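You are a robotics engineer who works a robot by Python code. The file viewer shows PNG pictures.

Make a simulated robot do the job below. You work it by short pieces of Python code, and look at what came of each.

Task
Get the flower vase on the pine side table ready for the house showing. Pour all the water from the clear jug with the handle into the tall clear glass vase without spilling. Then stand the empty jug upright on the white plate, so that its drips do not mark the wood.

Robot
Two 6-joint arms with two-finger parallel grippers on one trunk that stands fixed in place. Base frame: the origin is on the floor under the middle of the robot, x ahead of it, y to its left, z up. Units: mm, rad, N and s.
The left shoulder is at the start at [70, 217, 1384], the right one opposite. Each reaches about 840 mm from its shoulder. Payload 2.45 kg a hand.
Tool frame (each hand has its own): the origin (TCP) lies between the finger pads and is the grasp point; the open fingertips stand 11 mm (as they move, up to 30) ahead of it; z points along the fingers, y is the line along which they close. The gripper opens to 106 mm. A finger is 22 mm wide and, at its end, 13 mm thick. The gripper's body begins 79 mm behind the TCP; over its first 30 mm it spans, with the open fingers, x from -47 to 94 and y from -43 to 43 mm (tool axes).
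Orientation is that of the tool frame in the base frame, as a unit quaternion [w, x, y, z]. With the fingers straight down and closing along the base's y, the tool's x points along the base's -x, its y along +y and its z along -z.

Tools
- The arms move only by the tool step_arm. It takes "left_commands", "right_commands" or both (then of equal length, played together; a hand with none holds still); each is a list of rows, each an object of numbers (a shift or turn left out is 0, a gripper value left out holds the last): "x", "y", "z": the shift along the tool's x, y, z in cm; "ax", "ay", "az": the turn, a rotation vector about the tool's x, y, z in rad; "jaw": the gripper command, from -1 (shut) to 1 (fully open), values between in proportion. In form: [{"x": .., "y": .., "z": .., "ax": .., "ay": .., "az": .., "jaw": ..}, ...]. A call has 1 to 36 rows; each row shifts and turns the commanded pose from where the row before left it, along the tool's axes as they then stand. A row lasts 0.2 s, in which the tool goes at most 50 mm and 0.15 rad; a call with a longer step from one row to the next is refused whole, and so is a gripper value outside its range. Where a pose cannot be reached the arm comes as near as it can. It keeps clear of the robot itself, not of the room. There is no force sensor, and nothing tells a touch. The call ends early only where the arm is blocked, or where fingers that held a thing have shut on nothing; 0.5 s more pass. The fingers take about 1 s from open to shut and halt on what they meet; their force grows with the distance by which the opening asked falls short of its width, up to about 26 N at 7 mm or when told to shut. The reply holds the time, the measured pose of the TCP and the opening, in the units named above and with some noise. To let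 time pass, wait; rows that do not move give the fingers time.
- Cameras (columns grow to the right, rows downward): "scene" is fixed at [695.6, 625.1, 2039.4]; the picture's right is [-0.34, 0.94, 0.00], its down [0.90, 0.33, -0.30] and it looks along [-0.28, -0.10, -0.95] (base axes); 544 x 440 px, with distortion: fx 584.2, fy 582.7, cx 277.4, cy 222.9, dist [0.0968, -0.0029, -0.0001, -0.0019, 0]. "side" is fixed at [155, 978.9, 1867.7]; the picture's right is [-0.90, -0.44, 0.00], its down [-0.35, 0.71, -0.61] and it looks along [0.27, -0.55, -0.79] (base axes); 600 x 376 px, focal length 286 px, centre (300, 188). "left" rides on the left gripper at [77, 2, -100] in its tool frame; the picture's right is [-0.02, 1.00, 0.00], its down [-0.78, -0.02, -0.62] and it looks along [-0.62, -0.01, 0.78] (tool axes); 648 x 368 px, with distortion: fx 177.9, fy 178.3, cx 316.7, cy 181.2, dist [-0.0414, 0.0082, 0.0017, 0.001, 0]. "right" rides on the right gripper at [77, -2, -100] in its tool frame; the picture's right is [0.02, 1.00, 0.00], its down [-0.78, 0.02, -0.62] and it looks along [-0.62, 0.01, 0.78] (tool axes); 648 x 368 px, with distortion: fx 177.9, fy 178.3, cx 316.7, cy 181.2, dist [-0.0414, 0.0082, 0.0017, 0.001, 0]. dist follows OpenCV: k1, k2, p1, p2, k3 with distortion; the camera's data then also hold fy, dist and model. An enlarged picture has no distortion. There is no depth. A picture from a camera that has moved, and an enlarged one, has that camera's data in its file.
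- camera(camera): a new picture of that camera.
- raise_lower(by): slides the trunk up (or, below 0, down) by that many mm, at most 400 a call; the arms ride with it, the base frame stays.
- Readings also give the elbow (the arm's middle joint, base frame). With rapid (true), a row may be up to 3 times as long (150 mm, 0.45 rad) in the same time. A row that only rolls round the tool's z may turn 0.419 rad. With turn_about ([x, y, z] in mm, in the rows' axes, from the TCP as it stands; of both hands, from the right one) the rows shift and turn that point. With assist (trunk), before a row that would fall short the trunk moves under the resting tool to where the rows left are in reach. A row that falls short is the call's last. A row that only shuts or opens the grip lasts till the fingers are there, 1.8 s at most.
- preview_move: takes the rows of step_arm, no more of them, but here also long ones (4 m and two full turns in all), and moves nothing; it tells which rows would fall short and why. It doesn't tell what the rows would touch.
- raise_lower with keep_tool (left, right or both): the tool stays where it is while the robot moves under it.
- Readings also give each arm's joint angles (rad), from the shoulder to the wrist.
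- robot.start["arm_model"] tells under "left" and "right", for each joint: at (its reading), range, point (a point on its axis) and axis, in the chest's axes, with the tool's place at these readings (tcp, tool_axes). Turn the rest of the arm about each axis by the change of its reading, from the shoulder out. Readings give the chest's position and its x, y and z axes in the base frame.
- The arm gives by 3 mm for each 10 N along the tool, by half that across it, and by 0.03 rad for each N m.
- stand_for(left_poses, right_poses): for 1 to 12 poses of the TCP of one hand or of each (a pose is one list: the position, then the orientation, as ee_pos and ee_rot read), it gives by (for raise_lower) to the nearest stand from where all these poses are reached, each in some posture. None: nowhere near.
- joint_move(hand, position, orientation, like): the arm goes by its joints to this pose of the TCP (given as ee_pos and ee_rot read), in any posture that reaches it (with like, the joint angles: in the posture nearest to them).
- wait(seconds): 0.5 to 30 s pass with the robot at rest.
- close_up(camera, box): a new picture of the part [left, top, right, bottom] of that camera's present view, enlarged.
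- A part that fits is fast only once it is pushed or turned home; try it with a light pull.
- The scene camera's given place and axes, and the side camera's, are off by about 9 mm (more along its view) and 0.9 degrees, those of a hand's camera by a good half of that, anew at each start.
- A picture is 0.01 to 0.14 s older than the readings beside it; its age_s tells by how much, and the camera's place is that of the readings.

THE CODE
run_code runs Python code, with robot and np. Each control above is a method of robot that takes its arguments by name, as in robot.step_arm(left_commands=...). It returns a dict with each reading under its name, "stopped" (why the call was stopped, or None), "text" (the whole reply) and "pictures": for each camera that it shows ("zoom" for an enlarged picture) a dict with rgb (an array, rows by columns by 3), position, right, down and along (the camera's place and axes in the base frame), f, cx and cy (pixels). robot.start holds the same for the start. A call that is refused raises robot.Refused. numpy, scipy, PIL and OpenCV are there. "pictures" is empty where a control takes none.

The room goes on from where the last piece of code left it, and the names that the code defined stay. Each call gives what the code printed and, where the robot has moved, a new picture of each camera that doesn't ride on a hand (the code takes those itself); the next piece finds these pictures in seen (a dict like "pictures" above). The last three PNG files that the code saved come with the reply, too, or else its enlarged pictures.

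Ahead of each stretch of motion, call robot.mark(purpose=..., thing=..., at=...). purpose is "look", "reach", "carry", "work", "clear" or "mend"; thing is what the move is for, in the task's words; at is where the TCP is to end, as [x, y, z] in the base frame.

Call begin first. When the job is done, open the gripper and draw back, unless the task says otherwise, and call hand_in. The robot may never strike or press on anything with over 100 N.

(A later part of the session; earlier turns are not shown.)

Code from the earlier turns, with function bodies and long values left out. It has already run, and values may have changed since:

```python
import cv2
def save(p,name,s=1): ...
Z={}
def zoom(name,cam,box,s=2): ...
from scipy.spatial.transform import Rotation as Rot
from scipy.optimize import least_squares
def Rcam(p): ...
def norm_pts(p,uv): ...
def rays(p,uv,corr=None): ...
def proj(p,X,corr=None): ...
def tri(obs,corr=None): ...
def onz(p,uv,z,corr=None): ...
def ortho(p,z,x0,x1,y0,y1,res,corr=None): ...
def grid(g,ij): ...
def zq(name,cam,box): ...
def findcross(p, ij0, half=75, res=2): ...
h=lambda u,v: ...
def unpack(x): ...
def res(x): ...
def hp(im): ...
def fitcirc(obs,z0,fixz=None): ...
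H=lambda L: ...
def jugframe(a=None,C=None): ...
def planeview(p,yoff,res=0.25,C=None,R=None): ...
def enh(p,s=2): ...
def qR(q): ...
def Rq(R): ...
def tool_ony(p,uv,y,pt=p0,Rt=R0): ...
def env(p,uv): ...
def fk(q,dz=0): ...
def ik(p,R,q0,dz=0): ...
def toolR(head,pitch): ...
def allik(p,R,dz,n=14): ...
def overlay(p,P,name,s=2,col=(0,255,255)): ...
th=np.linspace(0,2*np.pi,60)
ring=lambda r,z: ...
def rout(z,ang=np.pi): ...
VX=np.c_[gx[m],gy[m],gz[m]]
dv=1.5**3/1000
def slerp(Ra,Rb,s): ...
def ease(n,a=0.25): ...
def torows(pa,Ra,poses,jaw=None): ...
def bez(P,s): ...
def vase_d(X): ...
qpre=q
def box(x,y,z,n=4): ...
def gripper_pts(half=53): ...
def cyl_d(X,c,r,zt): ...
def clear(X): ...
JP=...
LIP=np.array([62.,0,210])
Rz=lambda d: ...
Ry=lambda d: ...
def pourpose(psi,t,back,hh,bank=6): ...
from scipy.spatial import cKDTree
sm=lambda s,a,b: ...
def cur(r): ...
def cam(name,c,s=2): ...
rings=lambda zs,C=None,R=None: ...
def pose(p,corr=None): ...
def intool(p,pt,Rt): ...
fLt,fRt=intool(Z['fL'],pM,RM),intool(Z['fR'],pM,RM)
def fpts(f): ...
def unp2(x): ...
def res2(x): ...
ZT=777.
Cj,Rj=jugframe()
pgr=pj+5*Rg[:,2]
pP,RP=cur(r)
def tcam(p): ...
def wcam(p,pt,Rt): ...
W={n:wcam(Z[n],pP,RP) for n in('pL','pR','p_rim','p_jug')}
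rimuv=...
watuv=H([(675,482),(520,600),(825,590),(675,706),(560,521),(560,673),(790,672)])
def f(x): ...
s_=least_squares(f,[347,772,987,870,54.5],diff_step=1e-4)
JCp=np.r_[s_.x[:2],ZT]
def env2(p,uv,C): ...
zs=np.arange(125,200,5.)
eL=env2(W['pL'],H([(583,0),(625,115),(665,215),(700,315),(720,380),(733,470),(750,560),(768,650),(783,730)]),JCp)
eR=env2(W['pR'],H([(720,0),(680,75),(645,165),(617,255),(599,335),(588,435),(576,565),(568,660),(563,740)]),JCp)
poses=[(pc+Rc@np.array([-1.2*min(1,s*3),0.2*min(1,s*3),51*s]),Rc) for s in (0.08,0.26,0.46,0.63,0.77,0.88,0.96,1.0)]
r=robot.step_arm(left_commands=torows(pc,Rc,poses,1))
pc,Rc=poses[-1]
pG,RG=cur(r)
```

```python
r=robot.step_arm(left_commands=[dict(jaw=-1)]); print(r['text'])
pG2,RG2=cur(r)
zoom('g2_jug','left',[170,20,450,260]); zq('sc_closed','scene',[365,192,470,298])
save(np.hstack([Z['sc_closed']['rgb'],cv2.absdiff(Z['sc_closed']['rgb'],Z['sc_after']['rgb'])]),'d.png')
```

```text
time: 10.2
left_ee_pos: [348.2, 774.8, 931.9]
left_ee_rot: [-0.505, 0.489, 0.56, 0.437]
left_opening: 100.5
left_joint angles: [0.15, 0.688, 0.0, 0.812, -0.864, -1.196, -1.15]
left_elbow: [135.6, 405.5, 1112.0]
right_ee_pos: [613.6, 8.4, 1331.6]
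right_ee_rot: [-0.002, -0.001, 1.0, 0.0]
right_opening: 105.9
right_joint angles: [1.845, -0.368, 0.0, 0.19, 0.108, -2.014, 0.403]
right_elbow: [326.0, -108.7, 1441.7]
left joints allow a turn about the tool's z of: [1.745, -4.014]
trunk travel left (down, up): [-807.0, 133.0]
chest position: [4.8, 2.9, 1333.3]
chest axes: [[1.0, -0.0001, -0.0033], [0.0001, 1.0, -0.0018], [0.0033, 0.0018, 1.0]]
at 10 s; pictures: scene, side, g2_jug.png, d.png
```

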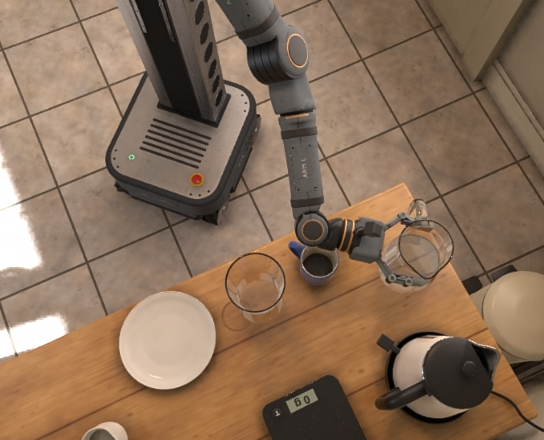

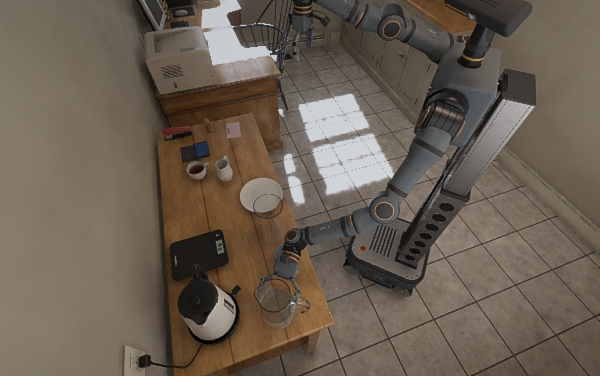

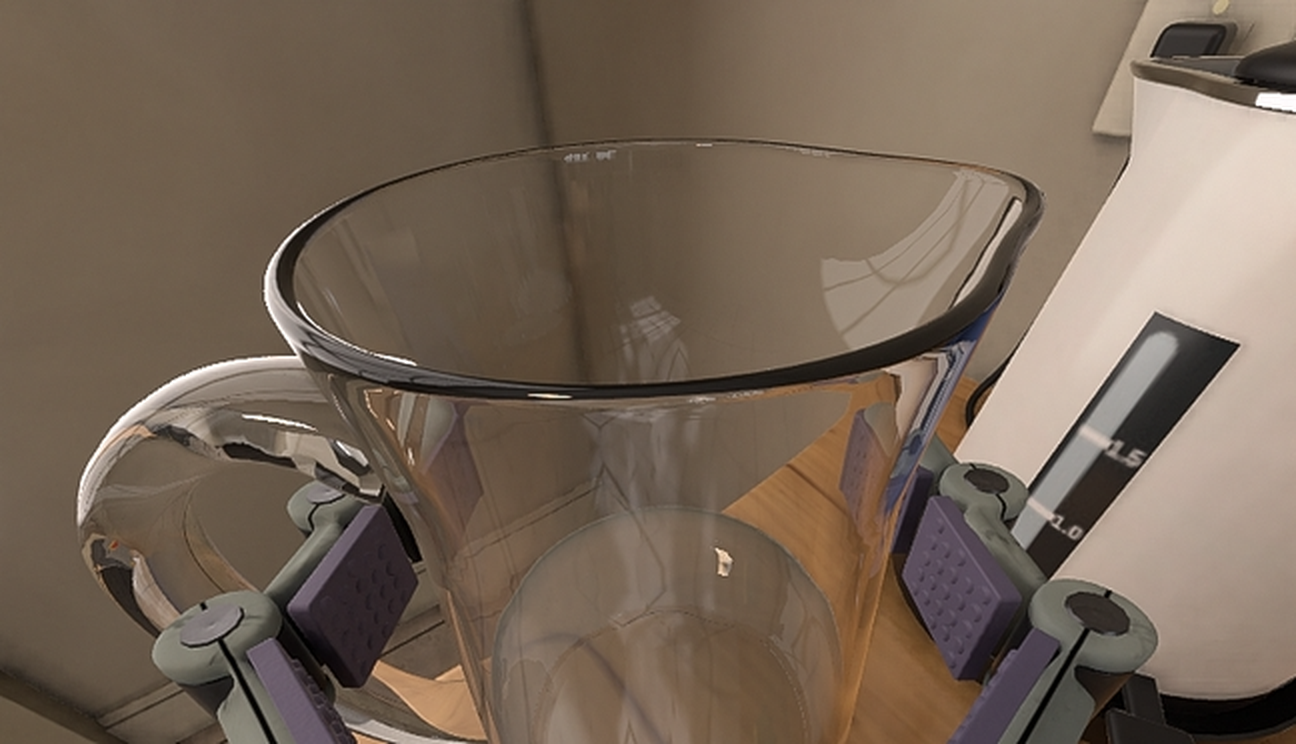

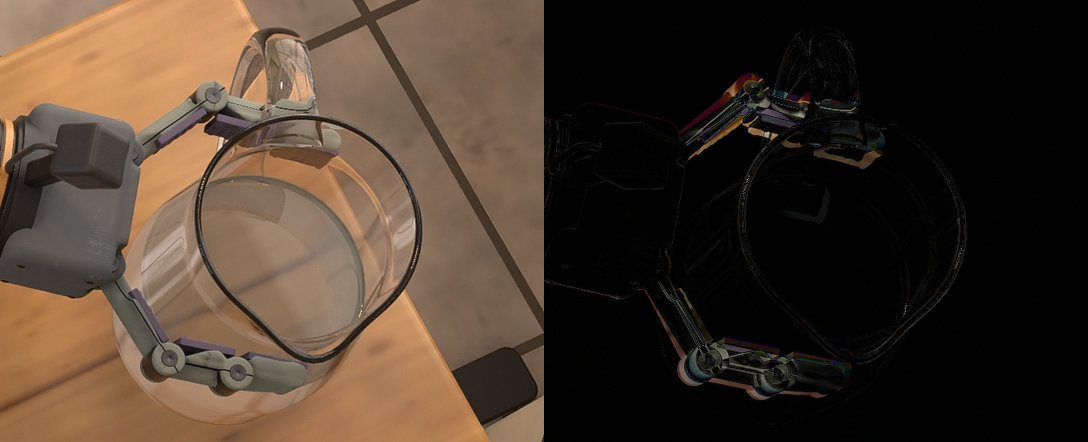

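```python
tT=Rj.T@(pc-Cj); RT=Rj.T@Rc; print(tT)
good=True
for hd in (15,25,35):
    R=Rz(hd-80.6); C=np.array([662.5,351.2,783]); p=C+R@tT; Rt=R@RT; q,e=ik(p,Rt,qpre,20); print(hd,q,round(e,1))
robot.mark(purpose='carry',thing='clear jug with the handle',at=[float(v) for v in pc+[0,0,70]])
r=robot.raise_lower(by=70); print(r['text']); pc=pc+[0,0,70]
pL_,RL_=cur(r); print(pL_-pc,np.degrees(Rot.from_matrix(Rc.T@RL_).as_rotvec()))
zoom('l1_jug','left',[170,20,450,260]); save(cv2.absdiff(Z['l1_jug']['rgb'],Z['g2_jug']['rgb']),'d.png',2); zoom('si_l1','side',[225,240,345,340])
```

```text
[  0.664   2.787 155.493]
15 [ 0.294  0.146  0.     0.809 -2.579 -0.383 -0.364] 0.0
25 [ 0.34   0.079  0.     0.755 -2.226 -0.51  -0.723] 0.0
35 [ 0.441  0.02   0.     0.608 -2.074 -0.695 -0.855] 0.0
time: 11.7
left_ee_pos: [348.0, 777.9, 999.7]
left_ee_rot: [-0.504, 0.488, 0.562, 0.439]
left_opening: 100.0
left_joint angles: [0.141, 0.688, 0.0, 0.824, -0.86, -1.204, -1.143]
left_elbow: [133.6, 403.1, 1183.1]
right_ee_pos: [618.3, 12.7, 1400.7]
right_ee_rot: [-0.002, -0.001, 1.0, -0.003]
right_opening: 105.9
right_joint angles: [1.848, -0.367, 0.0, 0.187, 0.108, -2.014, 0.4]
right_elbow: [328.3, -109.8, 1509.2]
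trunk travel left (down, up): [-877.0, 63.0]
chest position: [7.1, 7.3, 1404.5]
chest axes: [[1.0, 0.0, -0.0048], [0.0, 1.0, -0.0053], [0.0048, 0.0053, 1.0]]
[ 1.     2.642 -2.793] [-0.025 -0.152 -0.086]
at 12 s; pictures: scene, side, l1_jug.png, d.png, si_l1.png
```

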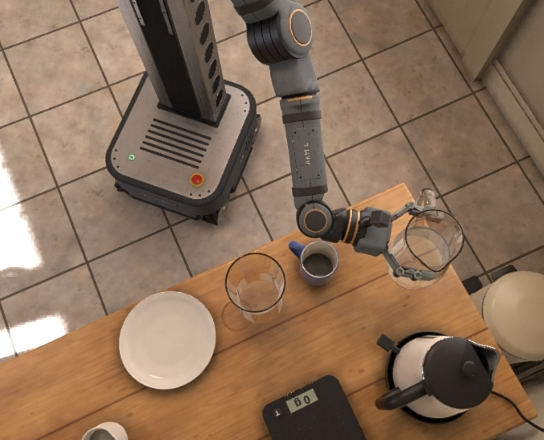

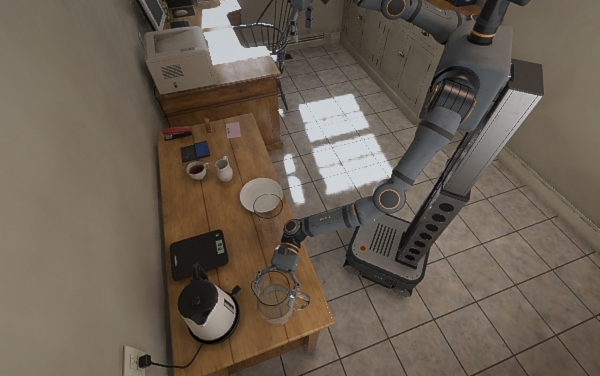

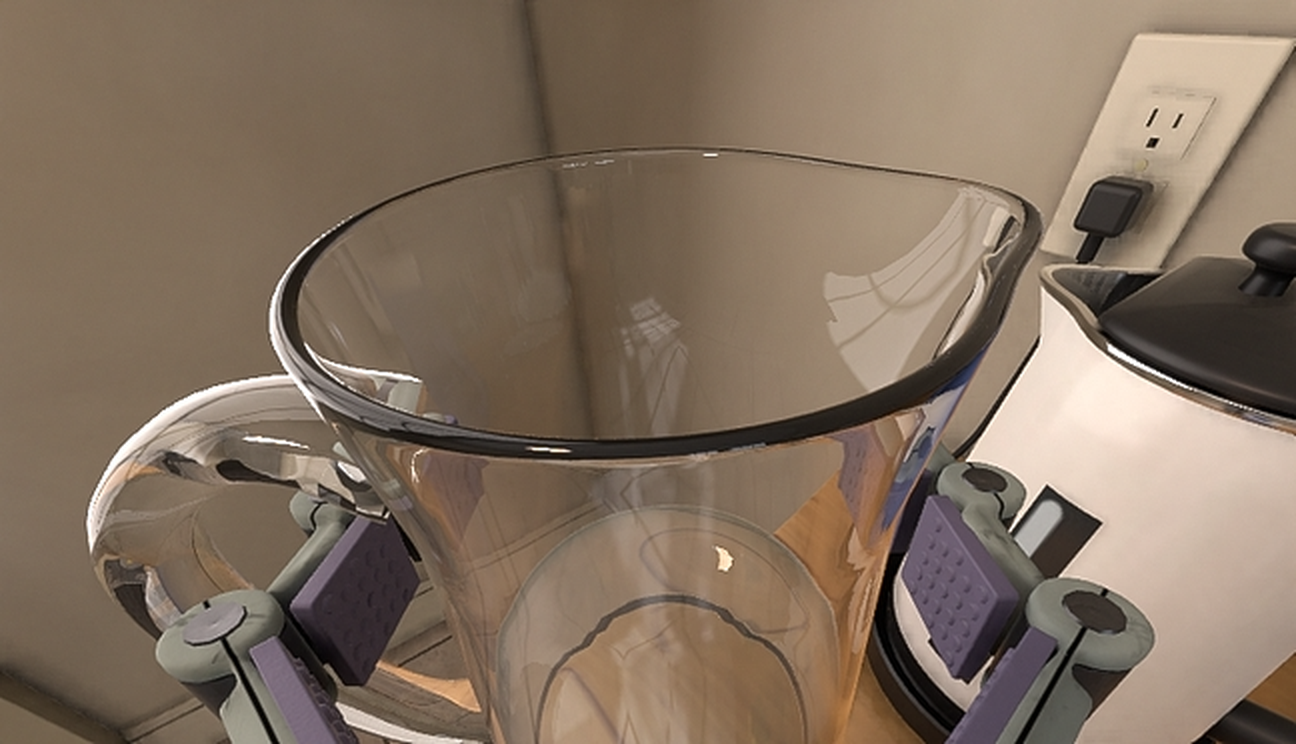

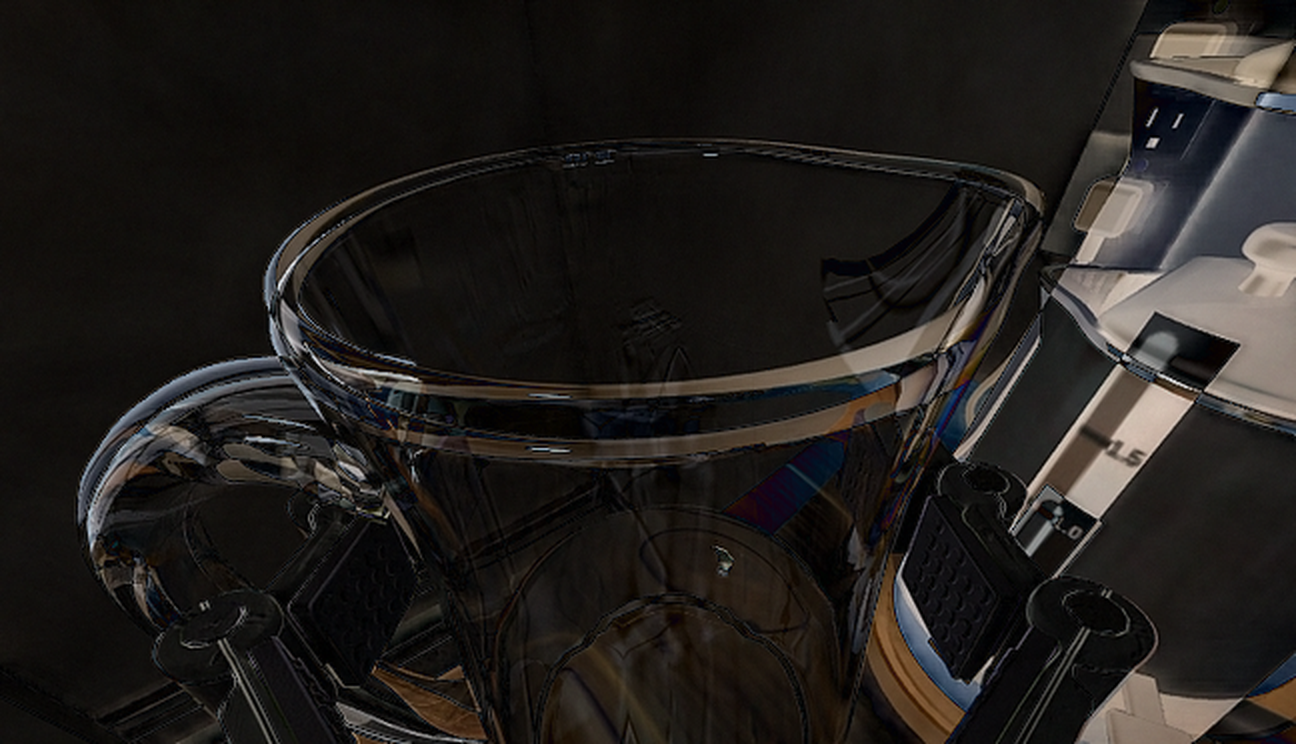

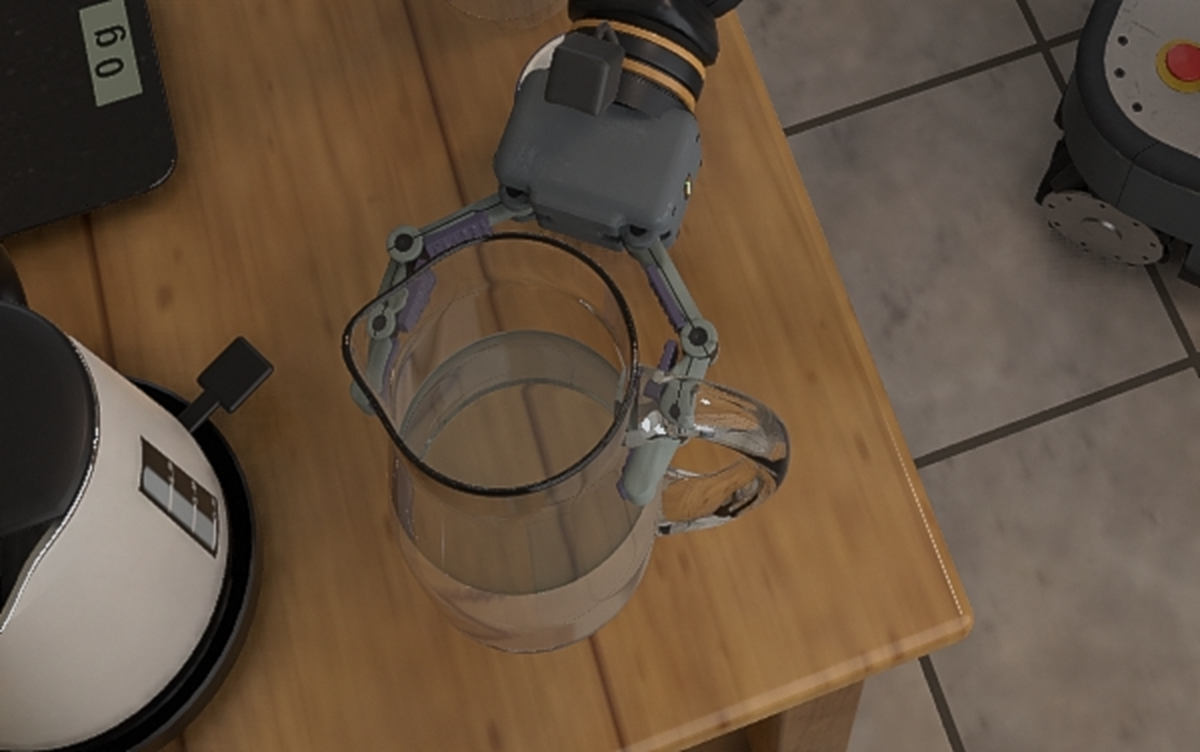

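```python
rr=robot.close_up(camera='left',box=[170,20,450,260]); print(rr['text']); p=rr['pictures']['zoom']; p['cam']='left'; Z['l2_jug']=p
print('diff',np.abs(p['rgb'].astype(int)-Z['l1_jug']['rgb']).mean())
# rim curve from the scene view at the start
pS=Z['sc_jug2']; g=pS['rgb'].astype(np.float32).mean(2)
angs=np.radians(np.arange(-180,180,3.)); rs=np.arange(42,68,0.1); rad=[]
for a in angs:
    uv=(proj(pS,Cj+np.c_[rs*np.cos(a),rs*np.sin(a),np.full(len(rs),210.4)]@Rj.T)-0.5).astype(np.float32)
    v=cv2.remap(g,uv[None,:,0],uv[None,:,1],cv2.INTER_LINEAR)[0]; w=np.clip(75-v,0,25); rad.append((rs*w).sum()/w.sum())
rad=np.array(rad)
fm=lambda x,a:x[0]+x[1]*np.exp(-np.abs((a-x[2])/x[3])**x[6])+x[4]*np.cos(a)+x[5]*np.sin(a)
s_=least_squares(lambda x:fm(x,angs)-rad,[48.7,13,0,0.33,0,0,2]); print(s_.x,s_.fun.std()); RP_=s_.x.copy(); RP_[[2,4,5]]=0
A=np.linspace(-np.pi,np.pi,721); RIMC=np.c_[fm(RP_,A)*np.cos(A),fm(RP_,A)*np.sin(A),np.full(len(A),210.4)]
zoom('sc_l1','scene',[370,180,475,295]); save(cv2.absdiff(Z['l1_jug']['rgb'],Z['l2_jug']['rgb'])*3,'d.png',1)
```

```text
1.48 times; it has an f, cx and cy of its own
diff 7.223376864020532
[48.69  13.028 -0.004  0.342  0.489 -0.143  2.01 ] 0.3561236709105724
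at 12 s; pictures: sc_l1.png, d.png
```

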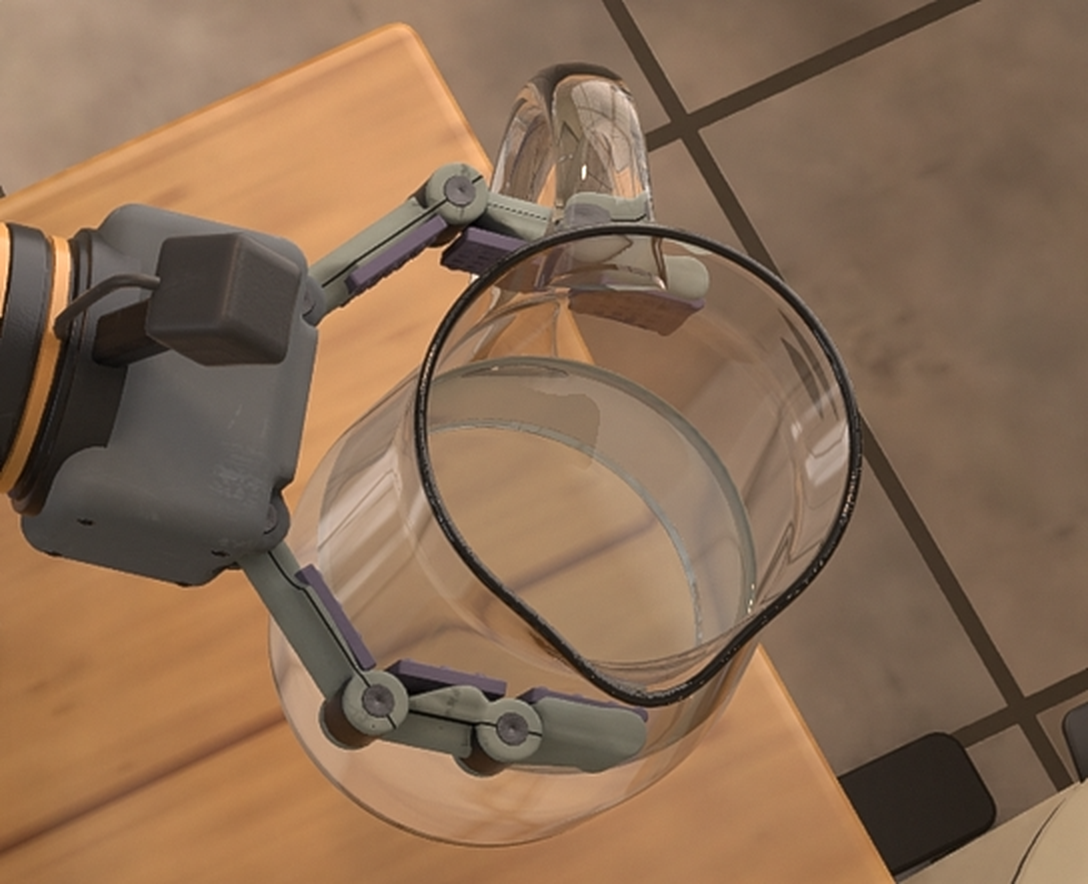

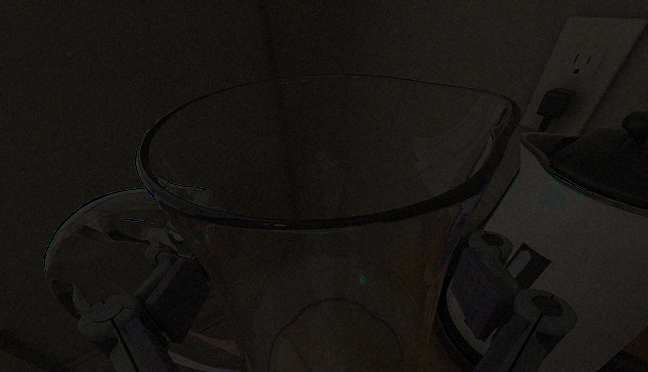

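```python
A=np.linspace(-np.pi,np.pi,3001); RIMC=np.c_[fm(RP_,A)*np.cos(A),fm(RP_,A)*np.sin(A),np.full(len(A),210.4)]
def curve_res(c,uv):
    d,i=cKDTree(c).query(uv); t=c[(i+1)%(len(c)-1)]-c[i-1 if False else (i-1)%(len(c)-1)]; t/=np.linalg.norm(t,axis=1)[:,None]+1e-12
    e=uv-c[i]; return e[:,0]*t[:,1]-e[:,1]*t[:,0]
GZ=np.array([0,0,155.])
def fitjug(obs,C0,R0_,extra=None):
    def P(x):
        R=R0_@Rot.from_rotvec(x[3:]).as_matrix(); return C0+R0_@(GZ+x[:3])-R@GZ,R
    def f(x):
        C,R=P(x); r=[curve_res(proj(p,C+M@R.T),uv) for p,M,uv in obs]
        return np.concatenate(r+[x[:3]/30,x[3:]/0.3])
    s=least_squares(f,np.zeros(6),x_scale=[1,1,1,.01,.01,.01],loss='soft_l1'); print('  d',s.x[:3],np.degrees(s.x[3:]),'rms',s.fun.std().round(2)); return P(s.x)
CJT=-RT.T@tT; RJT=RT.T
uv0=H([(284,280),(310,226),(400,180),(500,155),(600,143),(700,140),(800,146),(900,157),(1000,170),(1033,195),(1017,250),(980,308),(900,350),(800,375),(700,388),(600,391),(500,386),(400,370),(320,338)])
uv1=H([(287,315),(315,246),(400,196),(500,168),(600,153),(700,149),(800,155),(900,168),(1000,188),(1030,218),(1012,280),(975,350),(900,398),(800,430),(700,445),(600,448),(500,441),(400,420),(320,376)])
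Cb,Rb=fitjug([(tcam(Z['g2_jug']),RIMC,uv0)],CJT,RJT)
Ca,Ra=fitjug([(tcam(Z['l1_jug']),RIMC,uv1)],Cb,Rb)
BOT=np.c_[55.8*np.cos(A),55.8*np.sin(A),np.full(len(A),8.)]
Cw,Rw=fitjug([(Z['sc_l1'],RIMC,H([(630,229),(421,410),(857,440),(470,295),(780,280),(820,560),(460,545),(560,644),(660,700),(740,640)])),
 (Z['si_l1'],RIMC,H([(515,235),(633,350),(505,492),(347,340),(420,271),(590,264),(600,448),(400,445)])),
 (Z['sc_l1'],BOT,H([(490,846),(268,630),(330,770),(580,830)])),(Z['si_l1'],BOT,H([(525,654),(460,636),(600,629)]))],pL_+RL_@CJT,RL_@RJT)
print(Cw,Rw[:,2],np.degrees(np.arctan2(Rw[1,0],Rw[0,0])))
```

```text
d [ 0.839 -0.442  2.591] [ 0.136 -0.03   5.174] rms 0.66
  d [-0.191 -0.311 -2.641] [ 1.789 -0.554  0.416] rms 0.59
  d [-0.554 -0.243 -2.473] [ 2.02  -0.619 -0.106] rms 0.77
[348.011 779.976 841.834] [-0.002 -0.034  0.999] 17.268471643207352
at 12 s; pictures: none, as the robot has not moved
```

```python
tT=Rw.T@(pL_-Cw); RT=Rw.T@RL_; print(tT)
SAG=np.array([1.5,2,-2.8])
VC=np.array([520.3,502.8]); VZ=999.5
vr=fitcirc([(Z['sc_vase'],H([(400,212),(187,425),(614,425),(400,637),(250,275),(550,275),(250,579),(550,577)])),
 (Z['l_vase'],H([(682,391),(567,500),(798,500),(682,608)])),
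 (Z['r_vase'],H([(1085,107),(1148,165),(813,375),(880,440),(880,232),(1050,349)])),
 (Z['si_vase'],[(295,99),(244,145),(343,135),(290,181)])],990); print(vr); VC=vr[0][:2]; VZ=vr[0][2]+1
def gripper_pts(half=50):
    F=[]
    for s in(1,-1):
        F+=[box((-11,11),(s*half,s*(half+15)),(-14,14)),box((-12.5,12.5),(s*half,s*(half+20)),(-42,-12)),box((-12.5,12.5),(s*half,s*(half+22)),(-58,-42)),box((-12,12),(s*25,s*60),(-90,-58))]
    return np.vstack(F+[box((-47,30),(-43,43),(-125,-79),6),box((30,100),(-23,23),(-125,-79),5),ring(38,-140),ring(38,-170),ring(45,-195),ring(50,-217),ring(44,-240),ring(25,-260),[[0,0,-267]]])
GP=gripper_pts(); PSI=-74; BANK=8; BACK=20
HH={}
for t in range(30,121,5):
    for hh in range(14,120):
        C,R=pourpose(PSI,t,BACK,hh,BANK); p=C+R@tT; Rt=R@RT
        a,b=vase_d(C+JP@R.T).min(),vase_d(p+GP@Rt.T).min()
        if min(a,b)>12: break
    HH[t]=hh
print(HH)
hfun=lambda t:np.interp(t,list(HH),list(HH.values()))
def tool_of(C,R): return C+R@tT-SAG,R@RT
Rj0=Rc@RT.T; Cj0=pc+SAG-Rj0@tT
C1,R1=pourpose(PSI,50,BACK,hfun(50)+4,BANK)
g0=Cj0+Rj0@GZ; g1=C1+R1@GZ; y0=np.degrees(np.arctan2(Rj0[1,0],Rj0[0,0])); E0=Rz(-y0)@Rj0
poses=[];q=np.array(r['left_joint angles']); N=26
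for k,s in enumerate(ease(N,0.3)):
    u=(k+1)/N
    g=bez([g0,g0+[35,-20,55],g1+[-20,75,0],g1],s); a=sm(u,0.0,0.85); t=50*sm(u,0.35,1.0)
    R=Rz(y0+(PSI-y0)*a)@Ry(t)@slerp(E0,Rz(BANK),sm(u,0,0.5)); C=g-R@GZ
    p,Rt=tool_of(C,R); poses.append((p,Rt)); q,e=ik(p,Rt,q,20); print(p.round(),round(t),q,round(e,1),clear(C+JP@R.T),clear(p+SAG+GP@Rt.T)['vase'])
rows=torows(pc,Rc,poses)
print(max(np.linalg.norm([r_['x'],r_['y'],r_['z']]) for r_ in rows),max(np.linalg.norm([r_['ax'],r_['ay'],r_['az']]) for r_ in rows))
ext=[tool_of(*pourpose(PSI,t,BACK,hfun(t),BANK)) for t in (60,70,80,90,100,110,115,120)]
print(robot.preview_move(left_commands=torows(pc,Rc,poses+ext))['text'])
for p,Rt in ext: q,e=ik(p,Rt,q,20); print(q,round(e,1))
```

```text
[  1.243   3.135 157.844]
(array([519.696, 503.295, 997.969,  53.128]), 0.46)
{30: 72, 35: 69, 40: 66, 45: 61, 50: 54, 55: 49, 60: 43, 65: 39, 70: 34, 75: 31, 80: 28, 85: 24, 90: 20, 95: 16, 100: 14, 105: 14, 110: 14, 115: 14, 120: 14}
[ 347.  775. 1003.] 0 [ 0.175  0.679  0.     0.78  -0.886 -1.18  -1.142] 0.0 {'vase': 209, 'mug': 95, 'kettle': 61, 'table': 63} 53
[ 348.  775. 1003.] 0 [ 0.146  0.688  0.     0.815 -0.872 -1.173 -1.147] 0.0 {'vase': 209, 'mug': 95, 'kettle': 61, 'table': 64} 56
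[ 349.  774. 1006.] 0 [ 0.102  0.704  0.     0.869 -0.851 -1.164 -1.155] 0.0 {'vase': 207, 'mug': 93, 'kettle': 60, 'table': 66} 62
[ 352.  772. 1009.] 0 [ 0.046  0.725  0.     0.938 -0.823 -1.151 -1.165] 0.0 {'vase': 204, 'mug': 91, 'kettle': 59, 'table': 70} 69
[ 356.  770. 1014.] 0 [-0.017  0.753  0.     1.016 -0.792 -1.134 -1.173] 0.0 {'vase': 199, 'mug': 87, 'kettle': 57, 'table': 75} 78
[ 362.  765. 1021.] 0 [-0.085  0.787  0.     1.096 -0.76  -1.113 -1.176] 0.0 {'vase': 192, 'mug': 81, 'kettle': 55, 'table': 82} 85
[ 369.  760. 1027.] 0 [-0.154  0.826  0.     1.175 -0.732 -1.086 -1.173] 0.0 {'vase': 184, 'mug': 74, 'kettle': 53, 'table': 89} 94
[ 378.  753. 1034.] 0 [-0.224  0.869  0.     1.248 -0.709 -1.053 -1.159] 0.0 {'vase': 173, 'mug': 66, 'kettle': 52, 'table': 96} 104
[ 386.  745. 1040.] 0 [-0.295  0.917  0.     1.311 -0.696 -1.012 -1.132] 0.0 {'vase': 162, 'mug': 59, 'kettle': 51, 'table': 102} 116
[ 395.  737. 1046.] 0 [-0.365  0.969  0.     1.365 -0.694 -0.966 -1.097] 0.0 {'vase': 151, 'mug': 51, 'kettle': 52, 'table': 108} 115
[ 404.  727. 1051.] 2 [-0.432  1.022  0.     1.409 -0.707 -0.918 -1.065] 0.0 {'vase': 141, 'mug': 45, 'kettle': 53, 'table': 111} 114
[ 414.  717. 1055.] 4 [-0.497  1.077  0.     1.442 -0.737 -0.869 -1.032] 0.0 {'vase': 131, 'mug': 41, 'kettle': 55, 'table': 114} 105
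[ 423.  707. 1059.] 7 [-0.556  1.129  0.     1.465 -0.787 -0.822 -0.997] 0.0 {'vase': 121, 'mug': 39, 'kettle': 58, 'table': 116} 96
[ 432.  695. 1062.] 10 [-0.607  1.177  0.     1.48  -0.855 -0.78  -0.963] 0.0 {'vase': 111, 'mug': 39, 'kettle': 59, 'table': 118} 88
[ 441.  684. 1065.] 14 [-0.647  1.216  0.     1.489 -0.935 -0.745 -0.938] 0.0 {'vase': 101, 'mug': 40, 'kettle': 60, 'table': 119} 80
[ 449.  672. 1067.] 18 [-0.673  1.243  0.     1.494 -1.019 -0.715 -0.928] 0.0 {'vase': 91, 'mug': 42, 'kettle': 58, 'table': 121} 71
[ 457.  659. 1069.] 23 [-0.685  1.258  0.     1.497 -1.104 -0.688 -0.934] 0.0 {'vase': 80, 'mug': 45, 'kettle': 56, 'table': 124} 61
[ 464.  647. 1071.] 27 [-0.686  1.26   0.     1.502 -1.183 -0.663 -0.96 ] 0.0 {'vase': 70, 'mug': 48, 'kettle': 55, 'table': 126} 51
[ 471.  634. 1072.] 31 [-0.677  1.253  0.     1.51  -1.248 -0.642 -1.006] 0.0 {'vase': 59, 'mug': 52, 'kettle': 54, 'table': 130} 41
[ 476.  622. 1073.] 36 [-0.664  1.239  0.     1.521 -1.294 -0.624 -1.069] 0.0 {'vase': 50, 'mug': 57, 'kettle': 54, 'table': 134} 33
[ 480.  612. 1073.] 39 [-0.649  1.221  0.     1.534 -1.318 -0.612 -1.148] 0.0 {'vase': 43, 'mug': 61, 'kettle': 55, 'table': 138} 26
[ 483.  604. 1073.] 43 [-0.634  1.201  0.     1.55  -1.315 -0.606 -1.242] 0.0 {'vase': 38, 'mug': 65, 'kettle': 56, 'table': 142} 21
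[ 485.  599. 1073.] 46 [-0.62   1.181  0.     1.563 -1.3   -0.605 -1.334] 0.0 {'vase': 35, 'mug': 69, 'kettle': 57, 'table': 145} 17
[ 485.  596. 1073.] 48 [-0.611  1.167  0.     1.57  -1.292 -0.605 -1.397] 0.0 {'vase': 33, 'mug': 73, 'kettle': 57, 'table': 148} 16
[ 486.  595. 1073.] 49 [-0.606  1.159  0.     1.573 -1.289 -0.605 -1.433] 0.0 {'vase': 33, 'mug': 76, 'kettle': 56, 'table': 150} 15
[ 486.  595. 1073.] 50 [-0.604  1.157  0.     1.573 -1.289 -0.605 -1.445] 0.0 {'vase': 33, 'mug': 77, 'kettle': 56, 'table': 151} 15
1.487758471061609 0.11875300522959216
every row is in reach
[-0.571  1.106  0.     1.572 -1.301 -0.604 -1.661] 0.0
[-0.557  1.083  0.     1.59  -1.289 -0.624 -1.878] 0.0
[-0.547  1.064  0.     1.613 -1.278 -0.646 -2.093] 0.0
[-0.521  1.017  0.     1.625 -1.301 -0.652 -2.302] 0.0
[-0.495  0.969  0.     1.637 -1.332 -0.654 -2.506] 0.0
[-0.481  0.94   0.     1.661 -1.348 -0.664 -2.71 ] 0.0
[-0.471  0.92   0.     1.67  -1.364 -0.664 -2.809] 0.0
[-0.461  0.898  0.     1.676 -1.384 -0.662 -2.905] 0.0
at 12 s; pictures: scene, side
```

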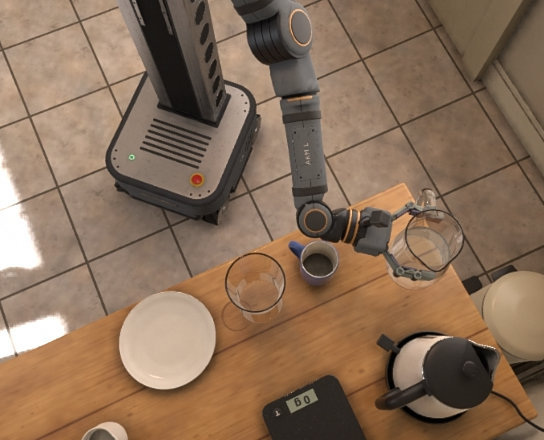

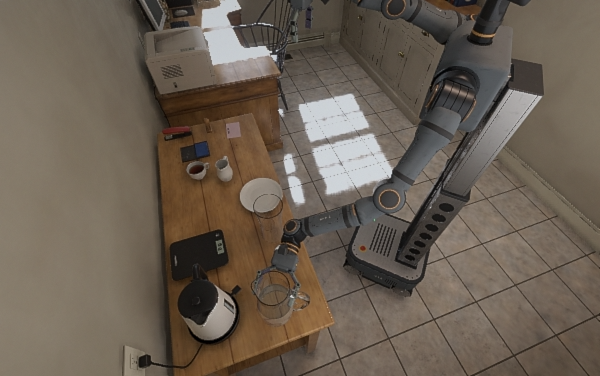

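```python
robot.mark(purpose='carry',thing='clear jug with the handle',at=[float(v) for v in poses[-1][0]])
r=robot.step_arm(left_commands=rows); print(r['text']); pc,Rc=poses[-1]
pA,RA=cur(r); print(pA-pc,np.degrees(Rot.from_matrix(Rc.T@RA).as_rotvec()))
zoom('a_jug','left',[170,20,450,260]); zoom('sc_a','scene',[210,200,410,340]); zoom('si_a','side',[225,170,335,290])
```

```text
time: 17.7
left_ee_pos: [486.8, 596.4, 1071.4]
left_ee_rot: [-0.387, 0.724, -0.182, 0.542]
left_opening: 100.0
left_joint angles: [-0.651, 1.199, 0.0, 1.6, -1.255, -0.649, -1.424]
left_elbow: [27.3, 495.0, 1297.6]
right_ee_pos: [618.1, 12.2, 1400.6]
right_ee_rot: [-0.002, -0.001, 1.0, -0.002]
right_opening: 105.9
right_joint angles: [1.847, -0.367, 0.0, 0.188, 0.108, -2.014, 0.4]
right_elbow: [328.3, -109.8, 1509.2]
left joints allow a turn about the tool's z of: [1.571, -4.363]
trunk travel left (down, up): [-877.0, 63.0]
chest position: [6.2, 6.3, 1404.3]
chest axes: [[1.0, 0.0, -0.0045], [0.0, 1.0, -0.0046], [0.0045, 0.0046, 1.0]]
[ 1.011  1.504 -1.267] [-0.289 -0.24  -1.027]
at 18 s; pictures: scene, side, a_jug.png, sc_a.png, si_a.png
```

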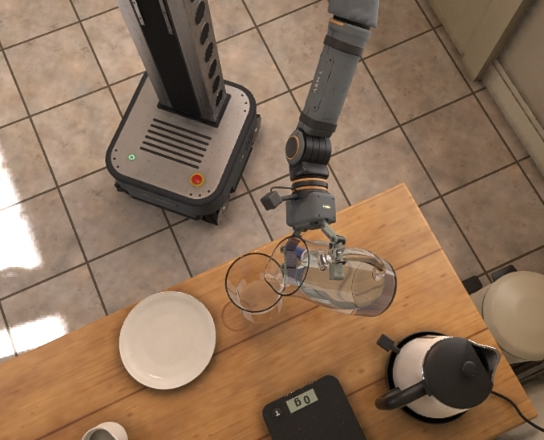

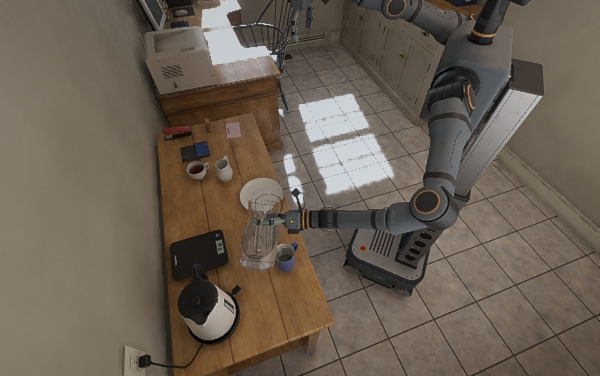

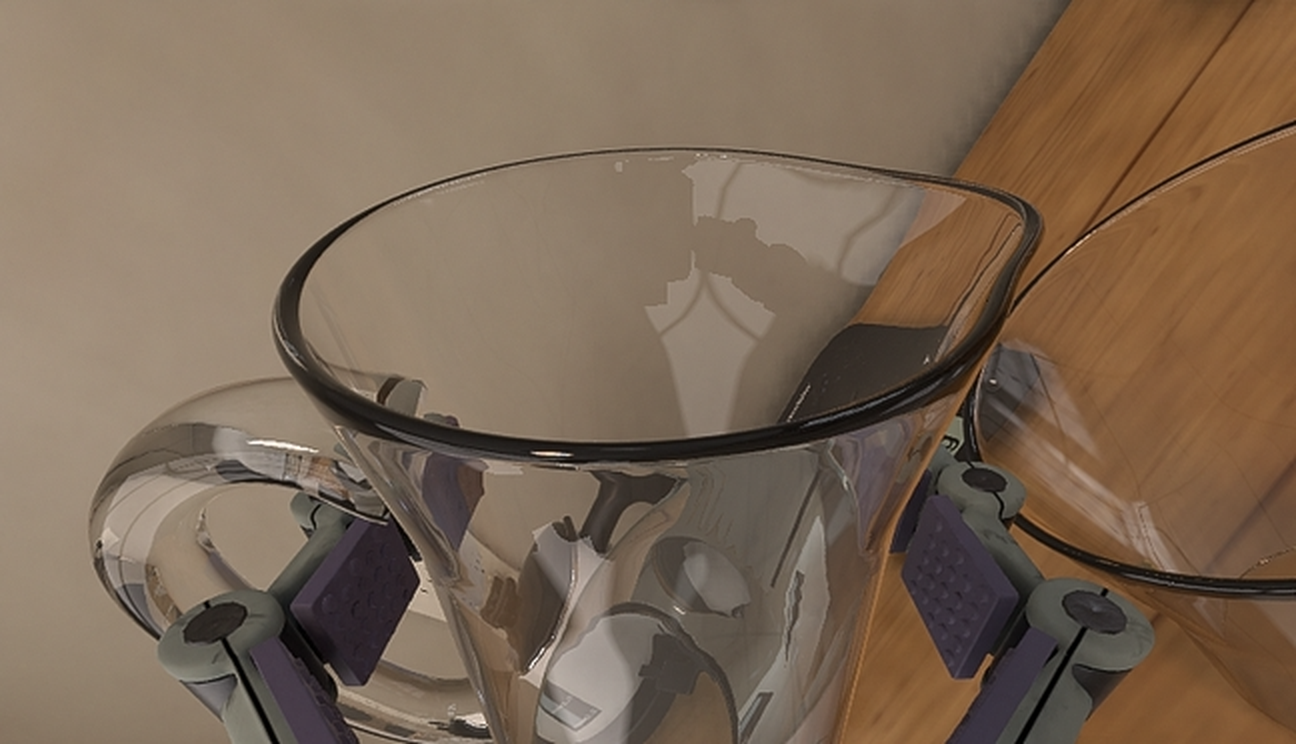

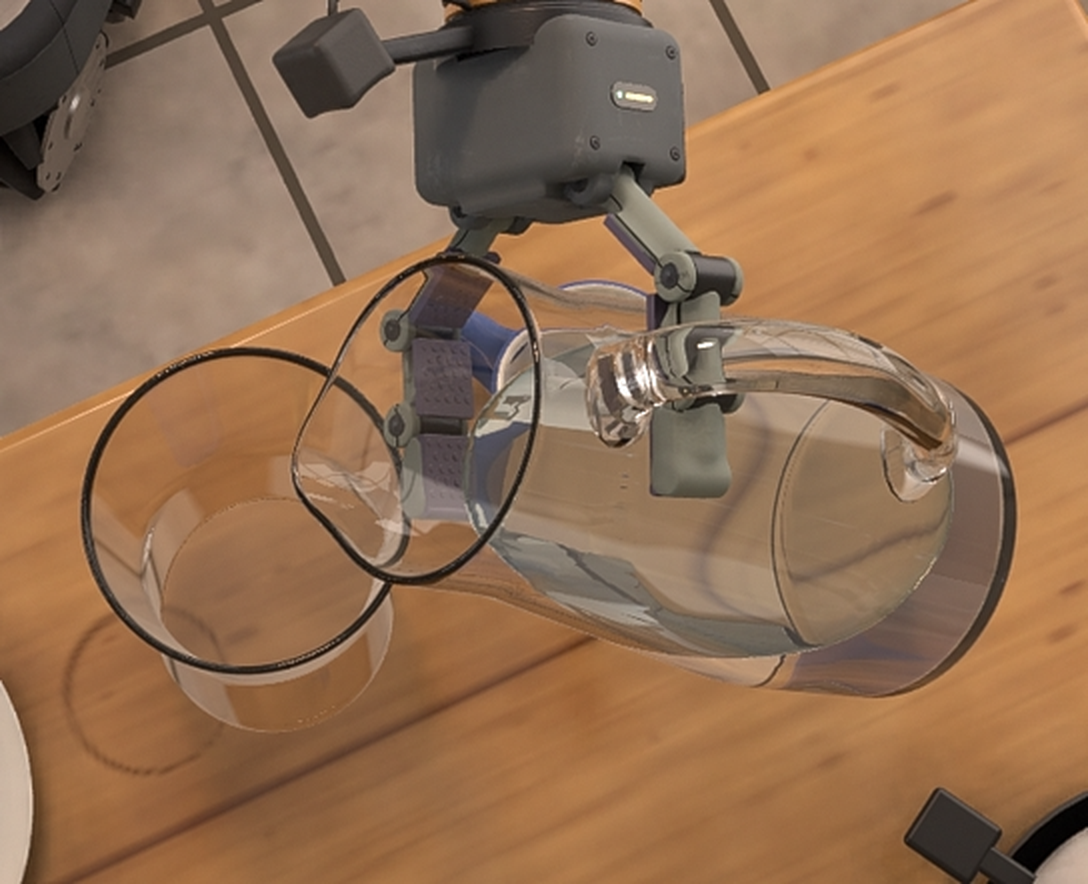

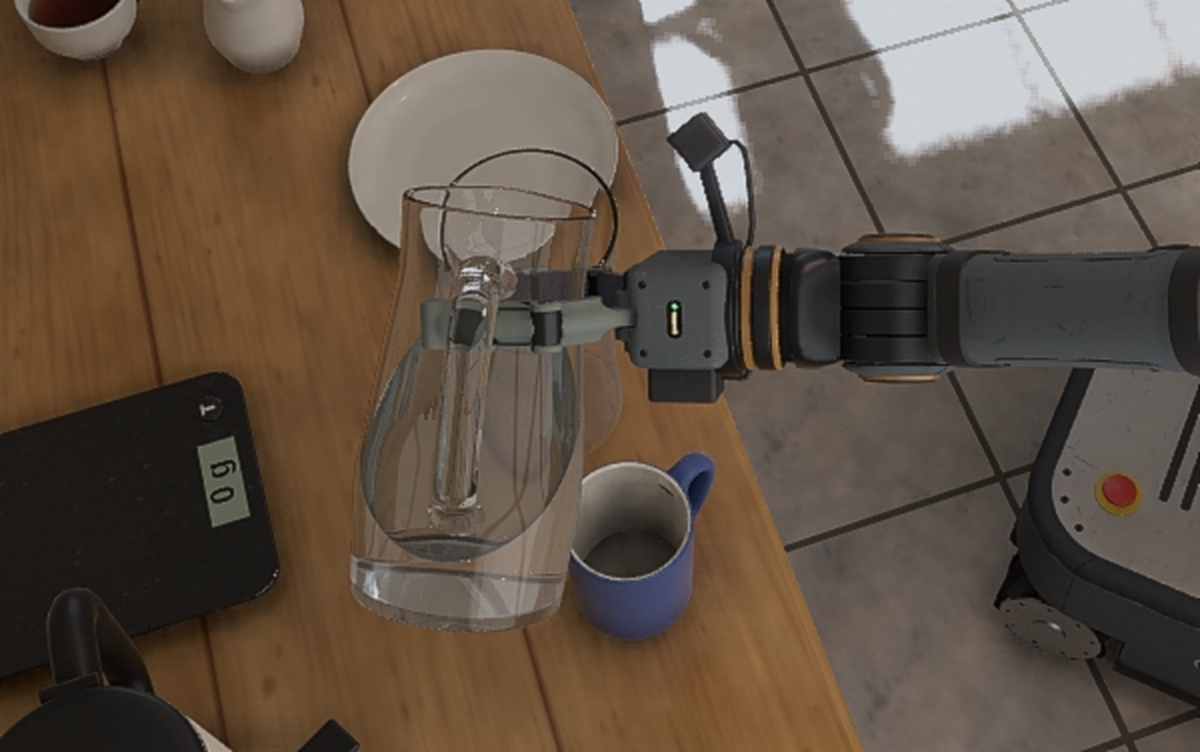

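```python
Rn=RA@RT.T; Cn=pA-Rn@tT
Cn,Rn=fitjug([(Z['sc_a'],RIMC,H([(455,257),(538,380),(420,581),(294,475),(360,315),(500,520),(340,540),(320,393),(520,295)])),
 (Z['si_a'],RIMC,H([(404,194),(595,214),(470,186),(540,219),(450,208),(540,195)]))],Cn,Rn)
lip=Cn+Rn@LIP; print('lip',lip,Rz(-PSI)@(lip-np.r_[VC,VZ]),'tilt',np.degrees(np.arccos(Rn[2,2])),np.degrees(np.arctan2(Rn[1,2],Rn[0,2])))
X=Cn+RIMC@Rn.T; print('lowest',Rz(-PSI)@(X[X[:,2].argmin()]-np.r_[VC,VZ]))
VR=np.c_[VC[0]+53.1*np.cos(th),VC[1]+53.1*np.sin(th),np.full(len(th),VZ-1)]
p=zq('a_h','left',[300,20,648,300]); overlay(p,np.vstack([VR,X[::40],[lip-[0,0,d] for d in range(0,250,5)]]),'a.png')
TS=np.arange(50,100,1.); VOL=[]
for t in TS:
    u=(Ry(t)@Rz(BANK))[2]; VOL.append((VX@u<np.array([60.5,0,210])@u).sum()*dv)
VOL=np.array(VOL); print(dict(zip(TS[::2].tolist(),VOL[::2].round().tolist())))
```

```text
d [ 1.324 -1.893  0.571] [-0.376 -0.547 -0.123] rms 0.58
lip [ 512.799  519.936 1059.927] [-17.897  -2.044  60.958] tilt 48.358041248042795 -73.24574560107422
lowest [-17.689  -3.754  61.351]
{50.0: 1194.0, 52.0: 1147.0, 54.0: 1095.0, 56.0: 1037.0, 58.0: 973.0, 60.0: 901.0, 62.0: 822.0, 64.0: 738.0, 66.0: 654.0, 68.0: 571.0, 70.0: 490.0, 72.0: 413.0, 74.0: 339.0, 76.0: 270.0, 78.0: 206.0, 80.0: 148.0, 82.0: 97.0, 84.0: 54.0, 86.0: 21.0, 88.0: 2.0, 90.0: 0.0, 92.0: 0.0, 94.0: 0.0, 96.0: 0.0, 98.0: 0.0}
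at 18 s; pictures: a.png
```

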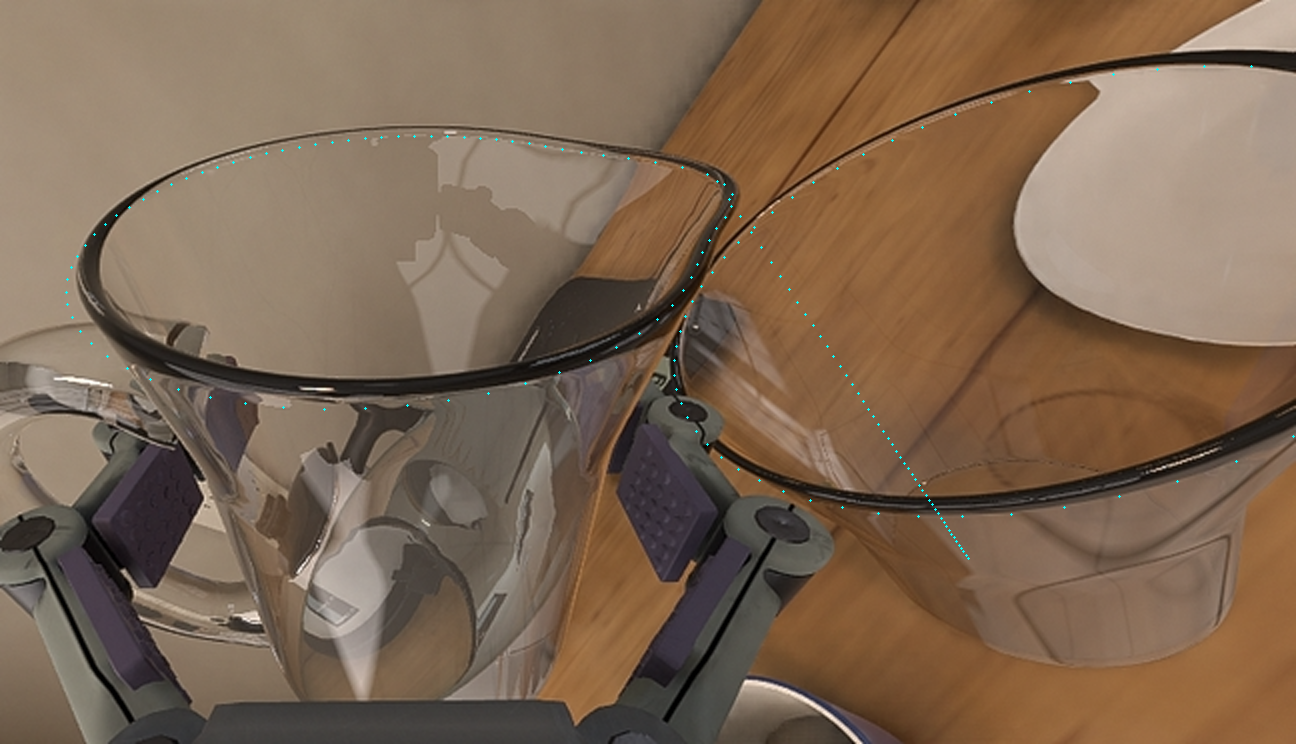

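```python
OFF=Rz(PSI)@np.array([-3,3,-2.])
def ptool(t,w=1):
    C,R=pourpose(PSI,t,BACK,hfun(t)+4*(1-w),BANK); return tool_of(C+w*OFF,R)
st=[0.5,1.1,1.6,1.7,1.6,1.3,1.0,0.8,0.65,0.55]+[0.46]*20
ts=50+np.cumsum(st); print(ts[-1])
poses=[ptool(t,sm(t,50,60)) for t in ts]
robot.mark(purpose='work',thing='pour the water from the clear jug into the tall clear glass vase',at=[float(v) for v in ptool(112)[0]])
r=robot.step_arm(left_commands=torows(pc,Rc,poses)); pc,Rc=poses[-1]; tc=ts[-1]
zq('b_h','left',[300,20,648,300]); zq('sc_b','scene',[210,200,410,340]); zq('r_b','right',[400,0,600,130])
print(r['text']); pA,RA=cur(r); print(pA-pc,np.degrees(Rot.from_matrix(Rc.T@RA).as_rotvec()))
for n in('b_h','sc_b','r_b'): save(Z[n],n+'.png',2)
```

```text
70.00000000000001
time: 24.9
left_ee_pos: [492.3, 592.0, 1073.0]
left_ee_rot: [-0.497, 0.669, -0.296, 0.466]
left_opening: 100.0
left_joint angles: [-0.578, 1.107, 0.0, 1.595, -1.286, -0.639, -1.862]
left_elbow: [19.0, 482.5, 1278.8]
right_ee_pos: [616.7, 11.0, 1400.5]
right_ee_rot: [-0.002, -0.001, 1.0, -0.002]
right_opening: 105.9
right_joint angles: [1.847, -0.367, 0.0, 0.188, 0.108, -2.014, 0.4]
right_elbow: [328.3, -109.8, 1509.2]
left joints allow a turn about the tool's z of: [1.047, -4.887]
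trunk travel left (down, up): [-877.0, 63.0]
chest position: [5.9, 5.9, 1404.3]
chest axes: [[1.0, 0.0, -0.0044], [0.0, 1.0, -0.0043], [0.0044, 0.0043, 1.0]]
[1.926 2.208 0.123] [-0.204  0.154  0.104]
at 25 s; pictures: scene, side, b_h.png, sc_b.png, r_b.png
```

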